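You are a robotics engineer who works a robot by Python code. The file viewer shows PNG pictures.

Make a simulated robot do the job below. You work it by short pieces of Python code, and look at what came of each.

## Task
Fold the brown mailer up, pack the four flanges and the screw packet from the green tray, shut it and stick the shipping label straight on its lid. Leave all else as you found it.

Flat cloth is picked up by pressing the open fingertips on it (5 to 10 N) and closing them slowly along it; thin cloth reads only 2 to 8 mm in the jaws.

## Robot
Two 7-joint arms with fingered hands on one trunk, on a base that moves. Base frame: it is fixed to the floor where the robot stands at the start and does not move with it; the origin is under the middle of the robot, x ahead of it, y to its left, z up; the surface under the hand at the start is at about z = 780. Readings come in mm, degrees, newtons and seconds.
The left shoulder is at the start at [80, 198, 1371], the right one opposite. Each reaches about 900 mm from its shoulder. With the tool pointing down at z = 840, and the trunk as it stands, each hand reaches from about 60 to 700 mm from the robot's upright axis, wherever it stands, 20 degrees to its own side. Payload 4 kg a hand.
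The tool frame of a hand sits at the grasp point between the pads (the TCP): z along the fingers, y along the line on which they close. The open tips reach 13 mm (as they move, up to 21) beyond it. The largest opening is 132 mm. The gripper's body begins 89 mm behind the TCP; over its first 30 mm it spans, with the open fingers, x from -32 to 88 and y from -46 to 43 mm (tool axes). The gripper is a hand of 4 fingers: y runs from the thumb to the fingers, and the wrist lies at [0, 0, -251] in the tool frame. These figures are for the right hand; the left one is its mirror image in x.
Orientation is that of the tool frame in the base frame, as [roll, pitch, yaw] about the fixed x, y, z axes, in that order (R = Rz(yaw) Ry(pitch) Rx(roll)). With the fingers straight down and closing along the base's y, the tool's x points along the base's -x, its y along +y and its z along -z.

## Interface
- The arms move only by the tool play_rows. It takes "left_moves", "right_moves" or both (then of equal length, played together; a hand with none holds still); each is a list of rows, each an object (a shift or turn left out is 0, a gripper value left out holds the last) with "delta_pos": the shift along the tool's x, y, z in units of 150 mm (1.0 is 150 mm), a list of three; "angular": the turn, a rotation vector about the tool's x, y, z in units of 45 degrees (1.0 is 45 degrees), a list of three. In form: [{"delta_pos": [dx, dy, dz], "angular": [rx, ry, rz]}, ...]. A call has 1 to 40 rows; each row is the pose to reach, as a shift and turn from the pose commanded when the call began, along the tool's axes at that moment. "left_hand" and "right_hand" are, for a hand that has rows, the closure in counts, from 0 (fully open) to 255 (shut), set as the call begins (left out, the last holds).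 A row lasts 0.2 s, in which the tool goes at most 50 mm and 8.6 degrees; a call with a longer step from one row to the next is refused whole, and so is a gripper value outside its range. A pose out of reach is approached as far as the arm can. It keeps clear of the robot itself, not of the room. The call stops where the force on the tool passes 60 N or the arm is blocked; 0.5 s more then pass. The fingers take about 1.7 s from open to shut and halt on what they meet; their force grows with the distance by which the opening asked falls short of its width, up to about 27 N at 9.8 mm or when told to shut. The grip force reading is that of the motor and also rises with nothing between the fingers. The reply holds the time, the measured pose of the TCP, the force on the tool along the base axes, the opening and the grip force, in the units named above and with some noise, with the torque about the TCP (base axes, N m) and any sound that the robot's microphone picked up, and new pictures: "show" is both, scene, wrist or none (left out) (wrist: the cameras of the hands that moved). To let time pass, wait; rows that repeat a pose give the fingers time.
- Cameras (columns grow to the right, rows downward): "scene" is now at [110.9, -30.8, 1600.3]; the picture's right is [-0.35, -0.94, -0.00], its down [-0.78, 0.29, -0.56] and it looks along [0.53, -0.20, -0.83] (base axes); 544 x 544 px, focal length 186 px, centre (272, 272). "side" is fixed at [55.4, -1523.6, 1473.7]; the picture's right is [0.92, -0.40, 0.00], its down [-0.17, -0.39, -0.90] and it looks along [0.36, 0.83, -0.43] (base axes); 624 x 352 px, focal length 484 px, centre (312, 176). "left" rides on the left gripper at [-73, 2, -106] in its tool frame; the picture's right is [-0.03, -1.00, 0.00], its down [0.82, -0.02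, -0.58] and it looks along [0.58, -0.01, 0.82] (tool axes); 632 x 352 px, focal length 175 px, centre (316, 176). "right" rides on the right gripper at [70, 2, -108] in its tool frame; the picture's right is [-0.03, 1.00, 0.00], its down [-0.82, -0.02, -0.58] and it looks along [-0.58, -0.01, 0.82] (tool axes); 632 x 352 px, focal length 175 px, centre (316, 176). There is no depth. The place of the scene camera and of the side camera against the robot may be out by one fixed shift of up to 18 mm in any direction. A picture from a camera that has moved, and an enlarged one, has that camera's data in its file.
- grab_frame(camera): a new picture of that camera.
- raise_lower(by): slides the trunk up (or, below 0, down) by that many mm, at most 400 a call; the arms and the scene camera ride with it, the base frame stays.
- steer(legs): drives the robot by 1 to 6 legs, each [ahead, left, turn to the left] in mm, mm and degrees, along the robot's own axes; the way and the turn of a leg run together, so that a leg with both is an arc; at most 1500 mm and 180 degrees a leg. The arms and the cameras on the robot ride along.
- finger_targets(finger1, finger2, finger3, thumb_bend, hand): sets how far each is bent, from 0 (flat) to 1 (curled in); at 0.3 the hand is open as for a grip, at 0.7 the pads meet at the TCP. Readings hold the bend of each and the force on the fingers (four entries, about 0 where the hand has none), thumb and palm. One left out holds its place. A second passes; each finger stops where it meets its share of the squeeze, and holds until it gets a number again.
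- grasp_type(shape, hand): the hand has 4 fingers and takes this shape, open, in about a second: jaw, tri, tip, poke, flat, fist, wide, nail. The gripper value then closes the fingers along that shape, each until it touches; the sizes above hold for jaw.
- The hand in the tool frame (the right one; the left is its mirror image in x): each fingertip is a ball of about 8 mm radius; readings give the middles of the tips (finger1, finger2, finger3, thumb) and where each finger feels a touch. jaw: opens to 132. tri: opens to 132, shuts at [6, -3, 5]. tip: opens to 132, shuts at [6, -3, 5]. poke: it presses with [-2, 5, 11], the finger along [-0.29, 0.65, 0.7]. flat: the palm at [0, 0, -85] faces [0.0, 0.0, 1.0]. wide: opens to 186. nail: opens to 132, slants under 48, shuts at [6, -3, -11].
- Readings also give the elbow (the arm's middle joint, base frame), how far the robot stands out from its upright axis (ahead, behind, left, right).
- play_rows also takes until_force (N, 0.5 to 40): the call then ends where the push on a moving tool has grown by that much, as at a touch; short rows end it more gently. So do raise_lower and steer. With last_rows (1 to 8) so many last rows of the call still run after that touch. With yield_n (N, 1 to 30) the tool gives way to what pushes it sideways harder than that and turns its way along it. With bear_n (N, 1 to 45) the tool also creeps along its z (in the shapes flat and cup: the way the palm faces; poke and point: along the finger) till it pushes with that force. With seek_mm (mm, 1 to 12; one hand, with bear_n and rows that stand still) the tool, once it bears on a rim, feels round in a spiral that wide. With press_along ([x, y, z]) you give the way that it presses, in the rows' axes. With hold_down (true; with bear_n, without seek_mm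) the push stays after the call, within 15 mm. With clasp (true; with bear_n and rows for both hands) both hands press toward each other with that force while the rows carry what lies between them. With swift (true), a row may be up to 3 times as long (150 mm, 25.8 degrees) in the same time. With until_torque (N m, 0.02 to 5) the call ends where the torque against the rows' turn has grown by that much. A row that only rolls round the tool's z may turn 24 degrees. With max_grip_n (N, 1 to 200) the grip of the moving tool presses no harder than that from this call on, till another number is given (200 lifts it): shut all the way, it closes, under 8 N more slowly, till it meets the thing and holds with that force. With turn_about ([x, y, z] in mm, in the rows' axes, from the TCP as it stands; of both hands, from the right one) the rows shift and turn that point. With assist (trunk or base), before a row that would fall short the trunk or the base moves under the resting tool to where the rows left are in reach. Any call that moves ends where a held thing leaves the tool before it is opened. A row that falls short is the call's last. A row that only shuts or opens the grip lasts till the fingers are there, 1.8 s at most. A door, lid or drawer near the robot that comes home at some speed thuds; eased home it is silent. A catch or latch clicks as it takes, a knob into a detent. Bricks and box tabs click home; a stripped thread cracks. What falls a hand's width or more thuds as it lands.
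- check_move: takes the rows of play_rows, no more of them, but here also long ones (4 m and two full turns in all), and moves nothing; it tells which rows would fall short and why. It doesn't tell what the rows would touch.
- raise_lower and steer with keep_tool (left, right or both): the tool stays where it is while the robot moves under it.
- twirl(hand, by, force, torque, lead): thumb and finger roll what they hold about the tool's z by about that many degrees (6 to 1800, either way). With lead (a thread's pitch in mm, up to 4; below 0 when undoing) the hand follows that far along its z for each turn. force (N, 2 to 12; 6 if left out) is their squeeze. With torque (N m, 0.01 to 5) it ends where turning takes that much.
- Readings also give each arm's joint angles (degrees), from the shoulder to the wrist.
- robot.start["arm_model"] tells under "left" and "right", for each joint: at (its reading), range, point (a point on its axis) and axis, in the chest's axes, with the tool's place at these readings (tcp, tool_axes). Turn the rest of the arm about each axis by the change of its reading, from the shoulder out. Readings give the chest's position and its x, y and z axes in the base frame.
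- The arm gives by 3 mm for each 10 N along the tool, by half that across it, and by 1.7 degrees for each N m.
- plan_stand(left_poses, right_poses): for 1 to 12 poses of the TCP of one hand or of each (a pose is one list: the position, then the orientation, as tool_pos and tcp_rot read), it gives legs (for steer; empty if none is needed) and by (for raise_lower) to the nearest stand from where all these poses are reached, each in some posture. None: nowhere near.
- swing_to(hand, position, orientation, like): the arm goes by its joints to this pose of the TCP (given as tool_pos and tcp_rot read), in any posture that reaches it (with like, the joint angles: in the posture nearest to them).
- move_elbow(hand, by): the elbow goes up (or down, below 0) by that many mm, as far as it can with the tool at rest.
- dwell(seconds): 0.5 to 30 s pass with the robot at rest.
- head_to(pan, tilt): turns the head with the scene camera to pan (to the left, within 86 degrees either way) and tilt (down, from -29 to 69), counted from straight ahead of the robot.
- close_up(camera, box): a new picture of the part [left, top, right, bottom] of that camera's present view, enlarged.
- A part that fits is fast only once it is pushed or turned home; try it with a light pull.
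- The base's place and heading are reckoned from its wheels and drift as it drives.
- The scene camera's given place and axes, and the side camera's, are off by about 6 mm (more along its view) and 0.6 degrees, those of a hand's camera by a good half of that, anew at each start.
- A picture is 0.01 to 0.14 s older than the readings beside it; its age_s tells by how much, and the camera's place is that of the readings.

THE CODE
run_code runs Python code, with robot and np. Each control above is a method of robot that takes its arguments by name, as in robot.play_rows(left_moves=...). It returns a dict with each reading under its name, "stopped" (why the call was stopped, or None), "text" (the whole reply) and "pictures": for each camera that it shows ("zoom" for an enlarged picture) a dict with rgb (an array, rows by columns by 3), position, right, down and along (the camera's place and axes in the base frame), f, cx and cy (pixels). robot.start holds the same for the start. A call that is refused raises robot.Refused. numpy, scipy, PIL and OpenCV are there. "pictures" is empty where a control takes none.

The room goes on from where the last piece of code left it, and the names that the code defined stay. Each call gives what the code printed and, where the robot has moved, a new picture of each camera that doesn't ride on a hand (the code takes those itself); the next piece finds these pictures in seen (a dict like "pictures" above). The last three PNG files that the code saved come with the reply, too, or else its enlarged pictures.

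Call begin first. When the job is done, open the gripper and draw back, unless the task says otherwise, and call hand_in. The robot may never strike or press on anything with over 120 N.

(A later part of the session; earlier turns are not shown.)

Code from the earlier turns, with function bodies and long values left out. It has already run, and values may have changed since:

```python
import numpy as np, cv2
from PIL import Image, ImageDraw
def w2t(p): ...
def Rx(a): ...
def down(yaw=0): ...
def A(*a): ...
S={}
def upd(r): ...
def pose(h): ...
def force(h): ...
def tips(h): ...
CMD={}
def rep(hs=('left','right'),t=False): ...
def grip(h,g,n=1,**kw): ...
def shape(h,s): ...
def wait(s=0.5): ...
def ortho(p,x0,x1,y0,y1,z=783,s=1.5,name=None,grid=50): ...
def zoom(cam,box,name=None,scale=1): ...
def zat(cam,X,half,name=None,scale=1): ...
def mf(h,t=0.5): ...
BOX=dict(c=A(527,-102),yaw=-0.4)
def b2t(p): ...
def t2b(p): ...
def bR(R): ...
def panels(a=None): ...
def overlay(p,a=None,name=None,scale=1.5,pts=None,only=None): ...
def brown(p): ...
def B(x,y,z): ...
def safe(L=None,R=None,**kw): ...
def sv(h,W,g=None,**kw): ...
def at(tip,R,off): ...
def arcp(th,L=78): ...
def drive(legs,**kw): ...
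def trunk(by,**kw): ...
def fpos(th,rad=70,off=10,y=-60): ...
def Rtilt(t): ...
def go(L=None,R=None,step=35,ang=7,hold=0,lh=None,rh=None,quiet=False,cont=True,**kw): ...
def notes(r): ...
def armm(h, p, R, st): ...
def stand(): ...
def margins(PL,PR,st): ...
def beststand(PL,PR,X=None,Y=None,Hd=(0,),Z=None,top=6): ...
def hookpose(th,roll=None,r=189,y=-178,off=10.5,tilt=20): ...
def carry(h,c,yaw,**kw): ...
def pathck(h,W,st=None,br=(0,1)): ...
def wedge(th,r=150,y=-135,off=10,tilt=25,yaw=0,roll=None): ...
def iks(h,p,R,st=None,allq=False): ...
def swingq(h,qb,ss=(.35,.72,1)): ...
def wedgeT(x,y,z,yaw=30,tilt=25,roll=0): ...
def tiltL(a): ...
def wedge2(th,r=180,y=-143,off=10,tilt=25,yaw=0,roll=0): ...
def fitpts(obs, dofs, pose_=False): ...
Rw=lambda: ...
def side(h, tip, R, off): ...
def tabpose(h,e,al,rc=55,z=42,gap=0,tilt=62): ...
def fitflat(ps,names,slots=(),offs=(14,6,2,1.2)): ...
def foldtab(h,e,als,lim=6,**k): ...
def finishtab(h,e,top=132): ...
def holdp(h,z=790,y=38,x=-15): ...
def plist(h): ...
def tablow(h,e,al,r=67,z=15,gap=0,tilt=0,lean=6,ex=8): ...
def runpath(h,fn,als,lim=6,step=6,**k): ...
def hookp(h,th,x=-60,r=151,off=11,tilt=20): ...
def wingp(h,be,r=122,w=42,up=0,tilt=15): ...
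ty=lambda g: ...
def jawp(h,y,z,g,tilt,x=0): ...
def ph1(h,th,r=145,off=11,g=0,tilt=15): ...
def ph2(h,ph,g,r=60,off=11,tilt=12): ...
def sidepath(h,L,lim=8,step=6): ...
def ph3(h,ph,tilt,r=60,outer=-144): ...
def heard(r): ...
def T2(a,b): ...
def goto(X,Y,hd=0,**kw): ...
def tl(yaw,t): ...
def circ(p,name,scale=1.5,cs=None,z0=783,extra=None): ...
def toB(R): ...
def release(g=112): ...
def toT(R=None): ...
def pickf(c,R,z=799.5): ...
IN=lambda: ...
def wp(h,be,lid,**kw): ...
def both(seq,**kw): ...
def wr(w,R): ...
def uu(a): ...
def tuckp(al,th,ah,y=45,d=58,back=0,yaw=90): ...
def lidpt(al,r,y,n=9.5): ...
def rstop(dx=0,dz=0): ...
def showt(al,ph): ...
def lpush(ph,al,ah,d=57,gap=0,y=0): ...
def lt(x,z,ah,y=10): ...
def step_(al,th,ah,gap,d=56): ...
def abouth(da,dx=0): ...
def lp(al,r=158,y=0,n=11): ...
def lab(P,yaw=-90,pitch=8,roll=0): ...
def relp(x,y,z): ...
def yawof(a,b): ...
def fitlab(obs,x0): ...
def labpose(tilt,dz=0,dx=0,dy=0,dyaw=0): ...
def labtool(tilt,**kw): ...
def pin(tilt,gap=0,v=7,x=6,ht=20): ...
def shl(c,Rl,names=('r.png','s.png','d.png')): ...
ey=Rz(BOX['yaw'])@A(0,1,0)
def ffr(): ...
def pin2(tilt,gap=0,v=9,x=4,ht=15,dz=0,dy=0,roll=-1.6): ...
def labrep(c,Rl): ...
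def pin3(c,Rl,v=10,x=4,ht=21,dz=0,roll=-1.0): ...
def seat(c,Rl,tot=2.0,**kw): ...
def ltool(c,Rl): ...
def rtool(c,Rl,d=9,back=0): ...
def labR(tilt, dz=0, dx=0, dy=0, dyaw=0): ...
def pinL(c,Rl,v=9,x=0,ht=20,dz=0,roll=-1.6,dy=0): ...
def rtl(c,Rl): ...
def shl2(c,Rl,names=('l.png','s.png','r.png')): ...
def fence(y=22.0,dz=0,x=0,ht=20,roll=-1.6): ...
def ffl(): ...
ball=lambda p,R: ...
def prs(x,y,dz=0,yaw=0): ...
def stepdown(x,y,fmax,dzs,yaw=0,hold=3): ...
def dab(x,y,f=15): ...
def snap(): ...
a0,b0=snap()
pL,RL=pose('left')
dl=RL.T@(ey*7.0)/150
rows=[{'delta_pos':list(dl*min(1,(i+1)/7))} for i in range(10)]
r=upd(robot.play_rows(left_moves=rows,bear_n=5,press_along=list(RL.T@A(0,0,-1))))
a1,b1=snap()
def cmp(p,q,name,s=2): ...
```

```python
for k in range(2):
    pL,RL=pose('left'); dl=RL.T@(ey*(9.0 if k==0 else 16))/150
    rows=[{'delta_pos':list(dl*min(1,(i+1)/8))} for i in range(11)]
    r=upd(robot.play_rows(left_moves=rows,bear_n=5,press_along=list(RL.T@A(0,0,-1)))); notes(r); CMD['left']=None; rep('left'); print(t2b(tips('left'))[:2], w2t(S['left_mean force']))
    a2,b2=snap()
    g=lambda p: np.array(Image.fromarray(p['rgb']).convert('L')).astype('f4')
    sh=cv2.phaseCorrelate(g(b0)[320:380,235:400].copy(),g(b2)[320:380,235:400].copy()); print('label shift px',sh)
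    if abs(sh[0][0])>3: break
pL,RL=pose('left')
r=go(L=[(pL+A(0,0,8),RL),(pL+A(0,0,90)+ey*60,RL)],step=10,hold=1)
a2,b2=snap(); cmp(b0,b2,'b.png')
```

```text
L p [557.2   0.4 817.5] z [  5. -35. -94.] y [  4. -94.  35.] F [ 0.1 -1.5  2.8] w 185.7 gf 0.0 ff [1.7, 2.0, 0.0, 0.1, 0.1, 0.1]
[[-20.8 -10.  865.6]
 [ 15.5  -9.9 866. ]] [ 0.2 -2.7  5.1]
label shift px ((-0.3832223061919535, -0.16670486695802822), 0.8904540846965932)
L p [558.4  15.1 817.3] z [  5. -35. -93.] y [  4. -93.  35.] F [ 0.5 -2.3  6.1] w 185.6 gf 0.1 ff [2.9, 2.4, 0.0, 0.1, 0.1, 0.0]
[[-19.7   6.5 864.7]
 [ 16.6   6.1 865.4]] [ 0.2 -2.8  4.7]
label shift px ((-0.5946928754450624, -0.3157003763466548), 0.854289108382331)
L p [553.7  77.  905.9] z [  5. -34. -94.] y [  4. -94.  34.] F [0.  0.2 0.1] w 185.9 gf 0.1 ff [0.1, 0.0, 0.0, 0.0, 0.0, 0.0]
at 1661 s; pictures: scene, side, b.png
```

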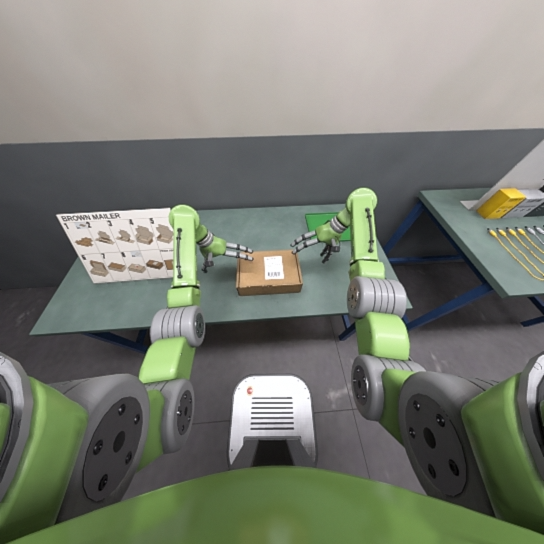

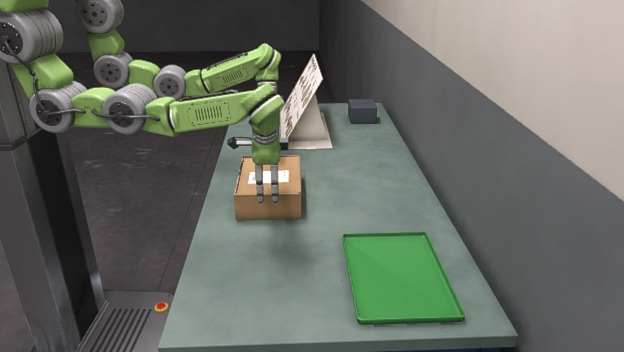

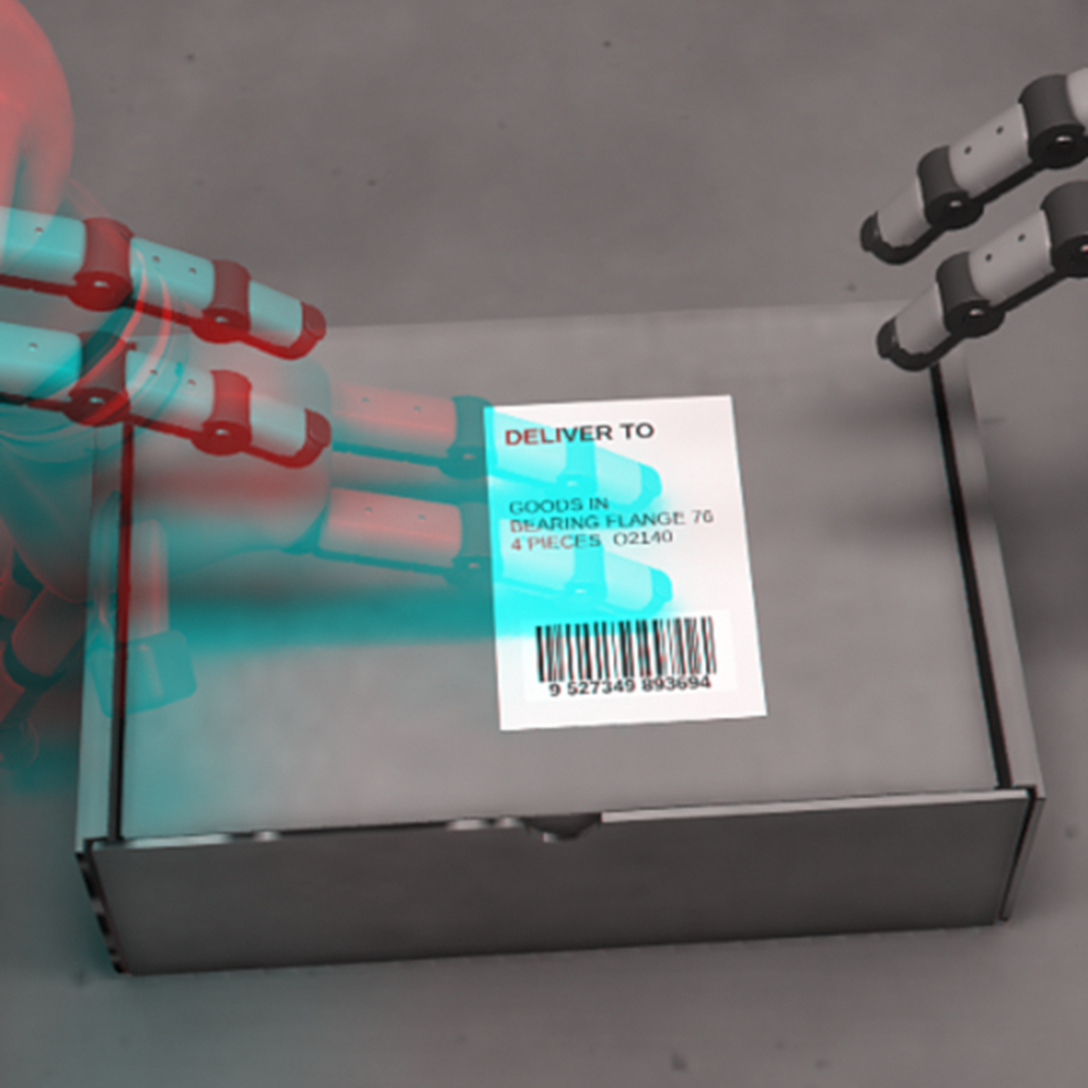

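```python
shape('left','jaw')
r=grip('left',0,3,max_grip_n=200)
r=safe(L=[(B(-40,190,975),bR(Rx(-28)@down(180)))],R=[(B(-40,-190,975),bR(Rx(28)@down(0)))],step=20,hold=2)
pl=zat('left',B(-30,30,850),130,'l.png',2); pr=zat('right',B(-30,-30,850),130,'r.png',2)
ps=zat('scene',B(0,0,860),165); cx,cy=BOX['c']
im=ortho(ps,cx-130,cx+120,cy-170,cy+170,z=860,s=3.2,grid=None); im=im.rotate(-BOX['yaw'],Image.BICUBIC); im.save('o.png')
# measure label against lid
a=np.array(im).astype(int); m=(a.min(2)>190).astype('u1'); m=cv2.morphologyEx(m,cv2.MORPH_CLOSE,np.ones((9,9),'u1'))
cs=max(cv2.findContours(m,cv2.RETR_EXTERNAL,cv2.CHAIN_APPROX_NONE)[0],key=cv2.contourArea); (u,v),(w_,h_),an=cv2.minAreaRect(cs)
print('label centre (box x,y)',round(120-v/3.2,1),round(170-u/3.2,1),'size',round(w_/3.2,1),round(h_/3.2,1),'angle',an)
```

```text
L p [553.9  77.  906. ] z [  5. -34. -94.] y [  4. -94.  34.] F [ 0.3  0.  -0.2] w 131.9 gf 0.1 ff [0.0, 0.0, 0.0, 0.0, 0.0, 0.1]
L p [513.2 105.5 975.2] z [  2. -47. -88.] y [  5. -88.  47.] F [-0.3 -0.4 -0.3] w 131.9 gf 0.0 ff [0.0, 0.0, 0.1, 0.1, 0.1, 0.0]
R p [ 533.9 -272.2  974.8] z [ -3.  47. -88.] y [-5. 88. 47.] F [ 0.1 -0.3  0.2] w 129.5 gf 0.0 ff [0.0, 0.1, 0.1, 0.0, 0.0, 0.0]
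label centre (box x,y) -0.2 -21.4 size 75.8 116.0 angle 0.22381049394607544
at 1665 s; pictures: scene, side, l.png, r.png, o.png
```

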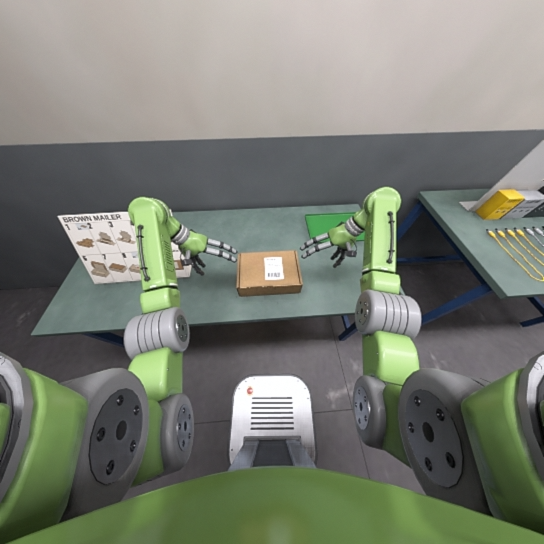

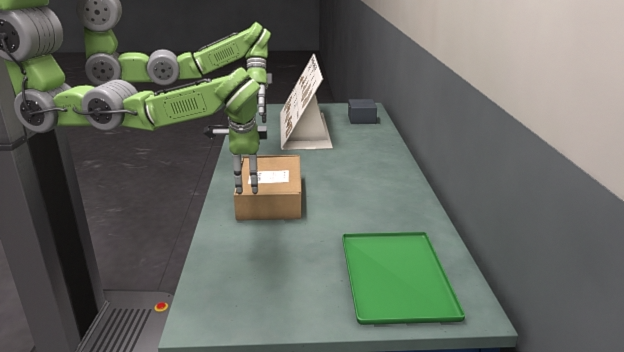

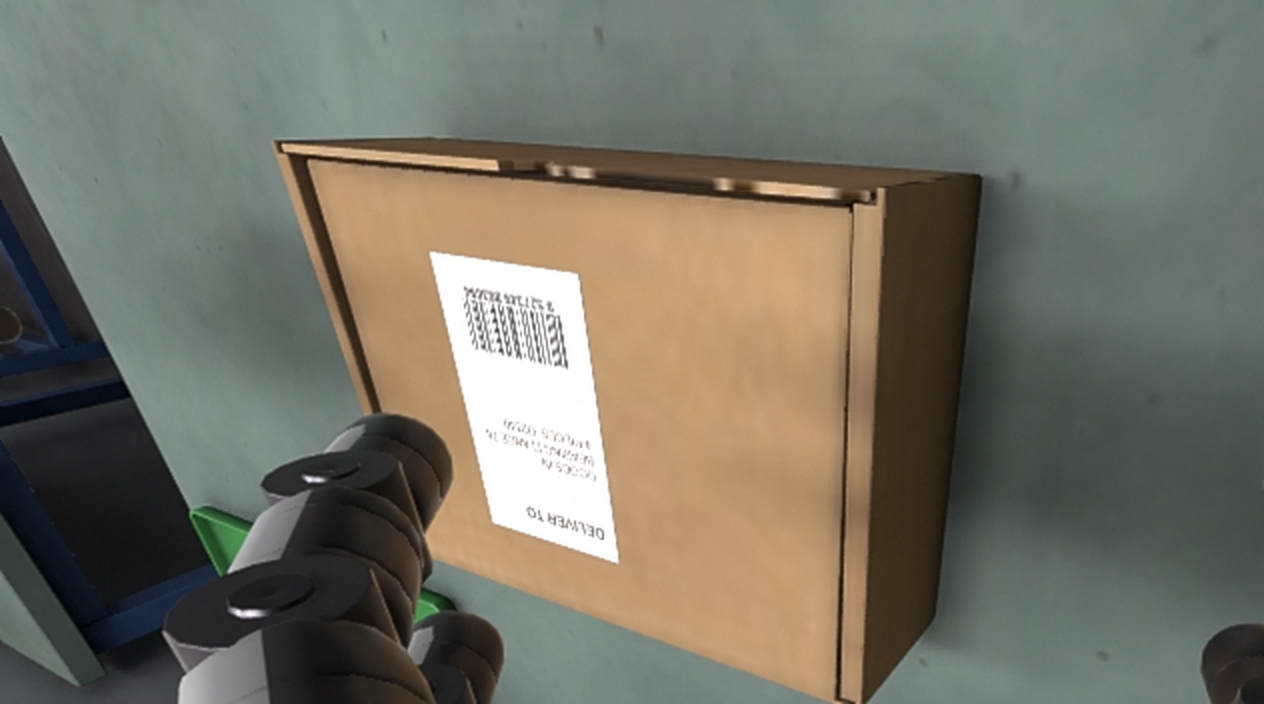

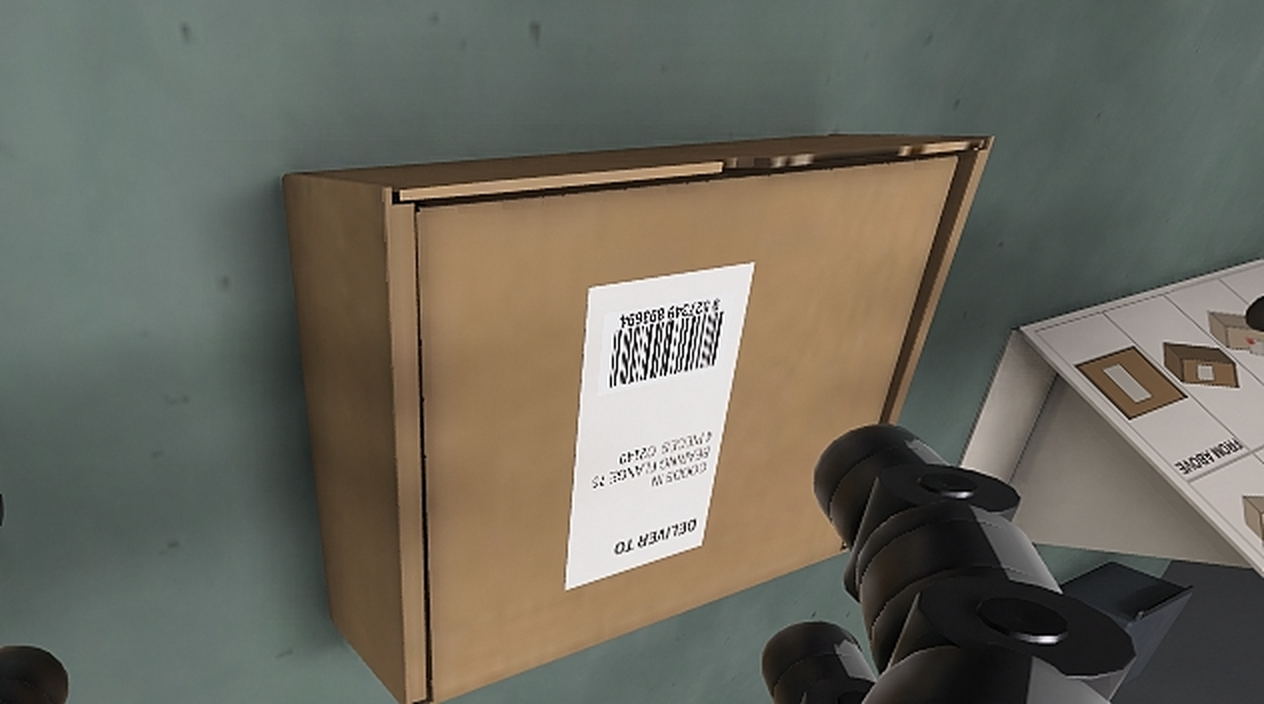

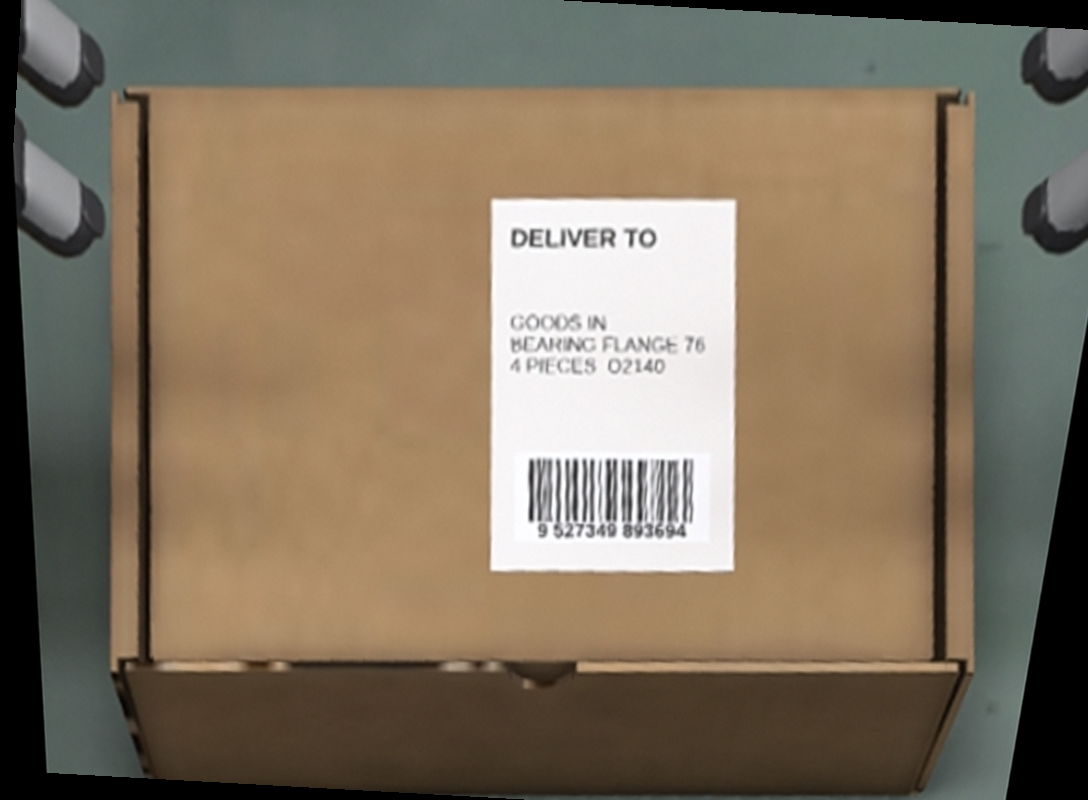

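```python
r=safe(L=[(A(440,150,1000),Rx(-10)@down(190))],R=[(A(440,-350,1000),Rx(10)@down(-10))],step=25,hold=2)
wait(3)
p=zoom('scene',[50,195,200,295],'board.png',2)
p=zoom('scene',[130,170,410,340],'table.png',2)
p=zoom('side',[200,40,520,340],'side.png',2)
```

```text
Traceback (most recent call last):
  File "code217", line 1, in <module>
    r=safe(L=[(A(440,150,1000),Rx(-10)@down(190))],R=[(A(440,-350,1000),Rx(10)@down(-10))],step=25,hold=2)
  File "code21", line 9, in safe
    if not t.startswith('every row is in reach'): raise RuntimeError('check: '+t)
                                                  ^^^^^^^^^^^^^^^^^^^^^^^^^^^^^^^
RuntimeError: check: left hand would fall short: row 1 (row 1: joint 3, 6 at its end (1 is at the shoulder); short by 28.0 mm and 6.0 degrees; the last pose is in reach with the trunk moved by 50.0 mm; with assist the robot looks for a place from which the rows are in reach)
right hand would fall short: row 1 (row 1: joint 3, 6 at its end (1 is at the shoulder); short by 30.0 mm and 5.0 degrees; the last pose is in reach with the trunk moved by 50.0 mm; with assist the robot looks for a place from which the rows are in reach)
left fingertips at the last pose, as now bent (base frame): [[433.0, -83.0, 1008.0], [469.0, -89.0, 1008.0], [495.0, 54.0, 982.0], [459.0, 61.0, 983.0]]
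right fingertips at the last pose, as now bent (base frame): [[313.0, -410.0, 1007.0], [344.0, -428.0, 1006.0], [271.0, -554.0, 980.0], [239.0, -536.0, 981.0]]
at 1665 s; pictures: scene, side
```

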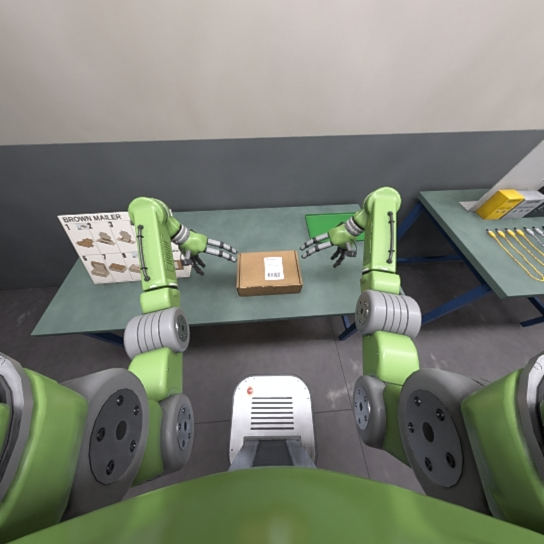

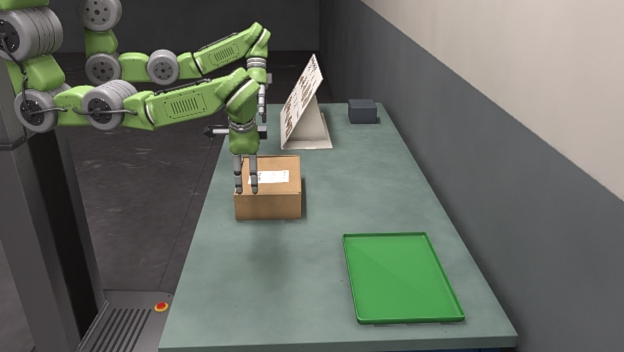

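```python
r=upd(robot.raise_lower(by=110)); notes(r); CMD['left']=None; CMD['right']=None
wait(4); rep(['left','right'])
p=zoom('scene',[55,215,205,315],'board.png',2)
p=zoom('scene',[220,240,320,320],'box.png',1.6)
p=zoom('side',[200,40,520,340],'side.png',2)
```

```text
L p [ 511.2  104.1 1085.6] z [  2. -47. -88.] y [  5. -88.  47.] F [ 0.2  0.2 -0.6] w 131.9 gf 0.0 ff [0.0, 0.0, 0.0, 0.1, 0.0, 0.1]
R p [ 535.5 -273.9 1085. ] z [ -3.  47. -88.] y [-5. 88. 47.] F [-0.3 -0.1 -1.2] w 129.5 gf 0.1 ff [0.0, 0.1, 0.1, 0.0, 0.1, 0.1]
at 1671 s; pictures: scene, side, board.png, box.png, side.png
```

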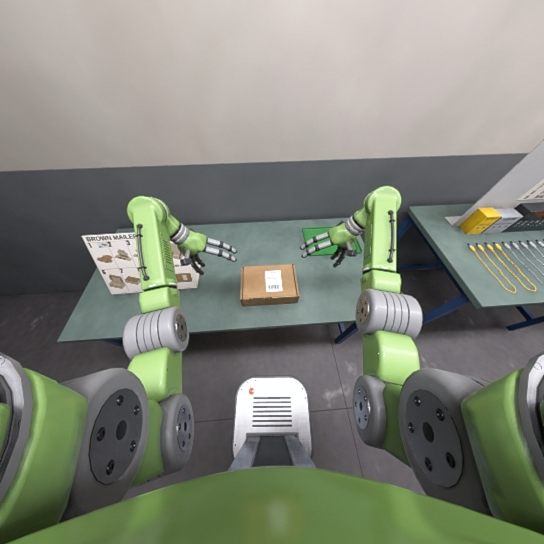

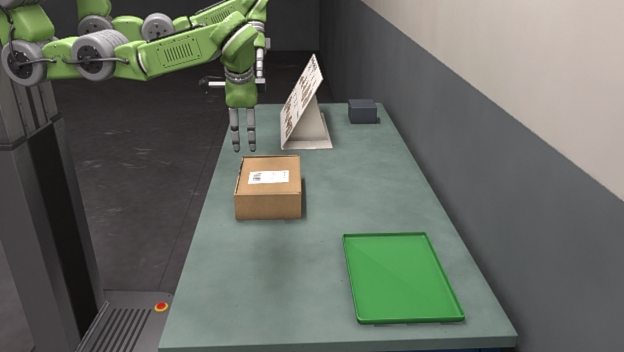

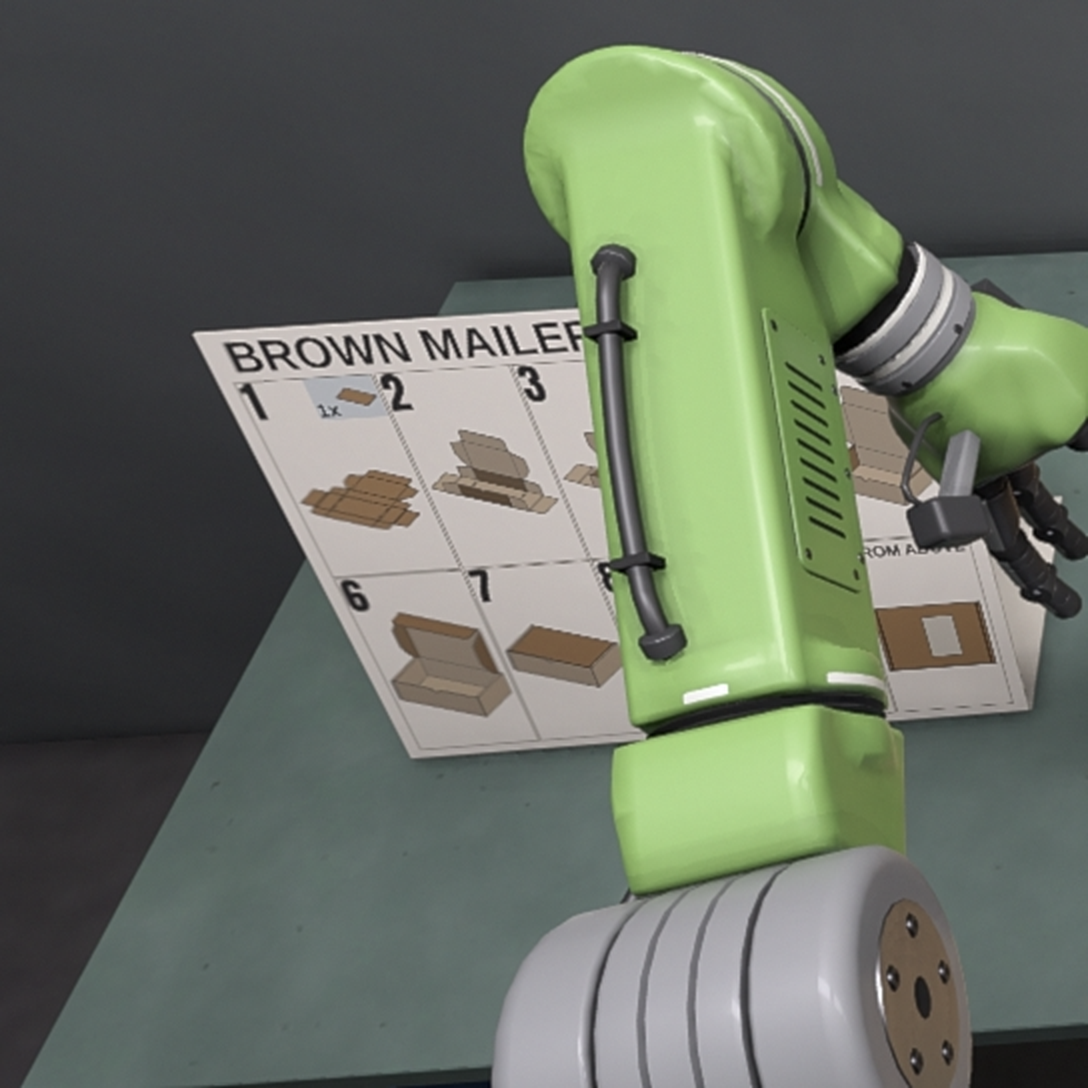

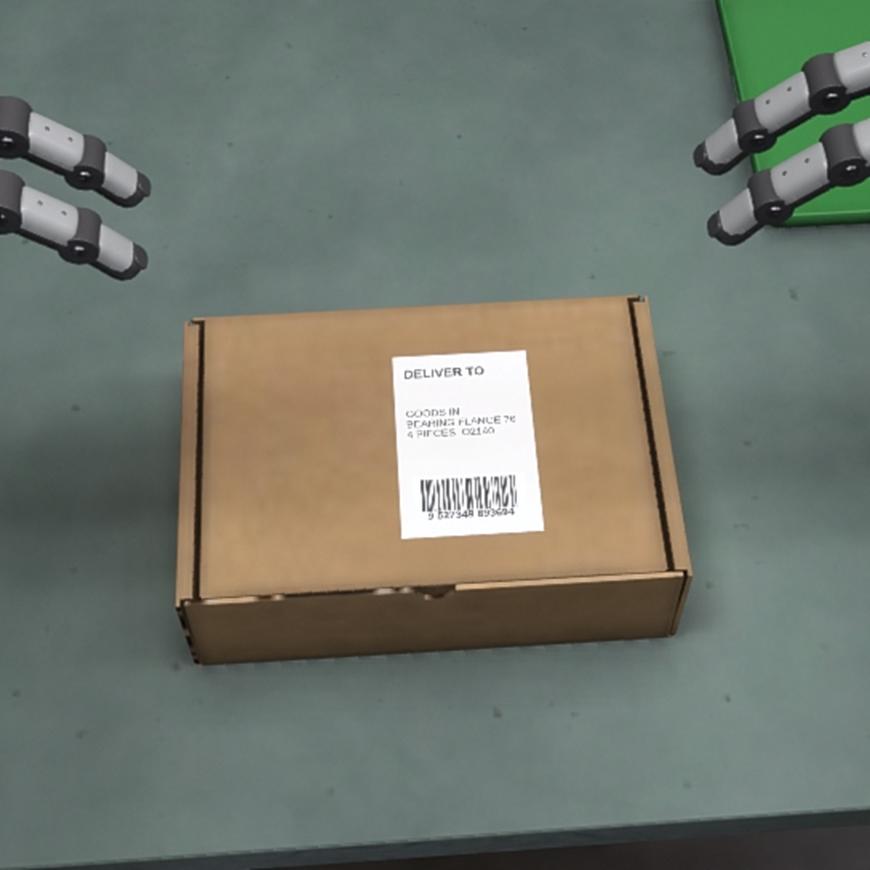

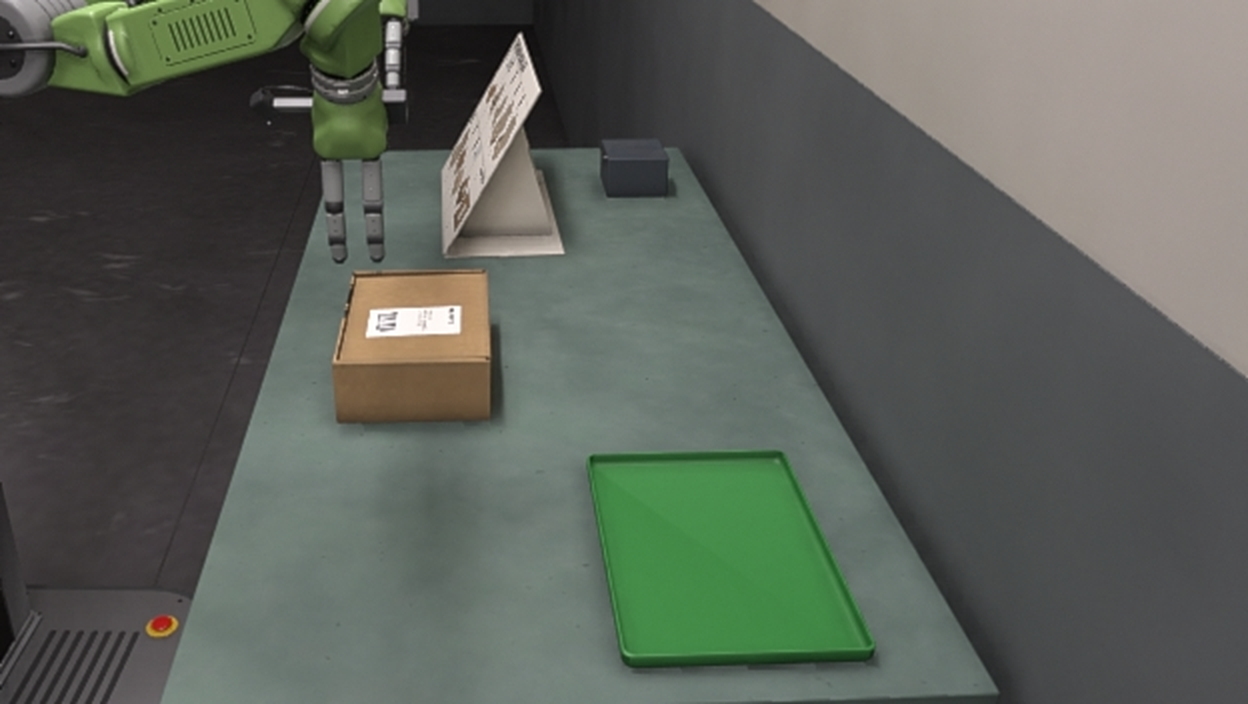

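Request:
hand_in()

```text
Handed in.
```

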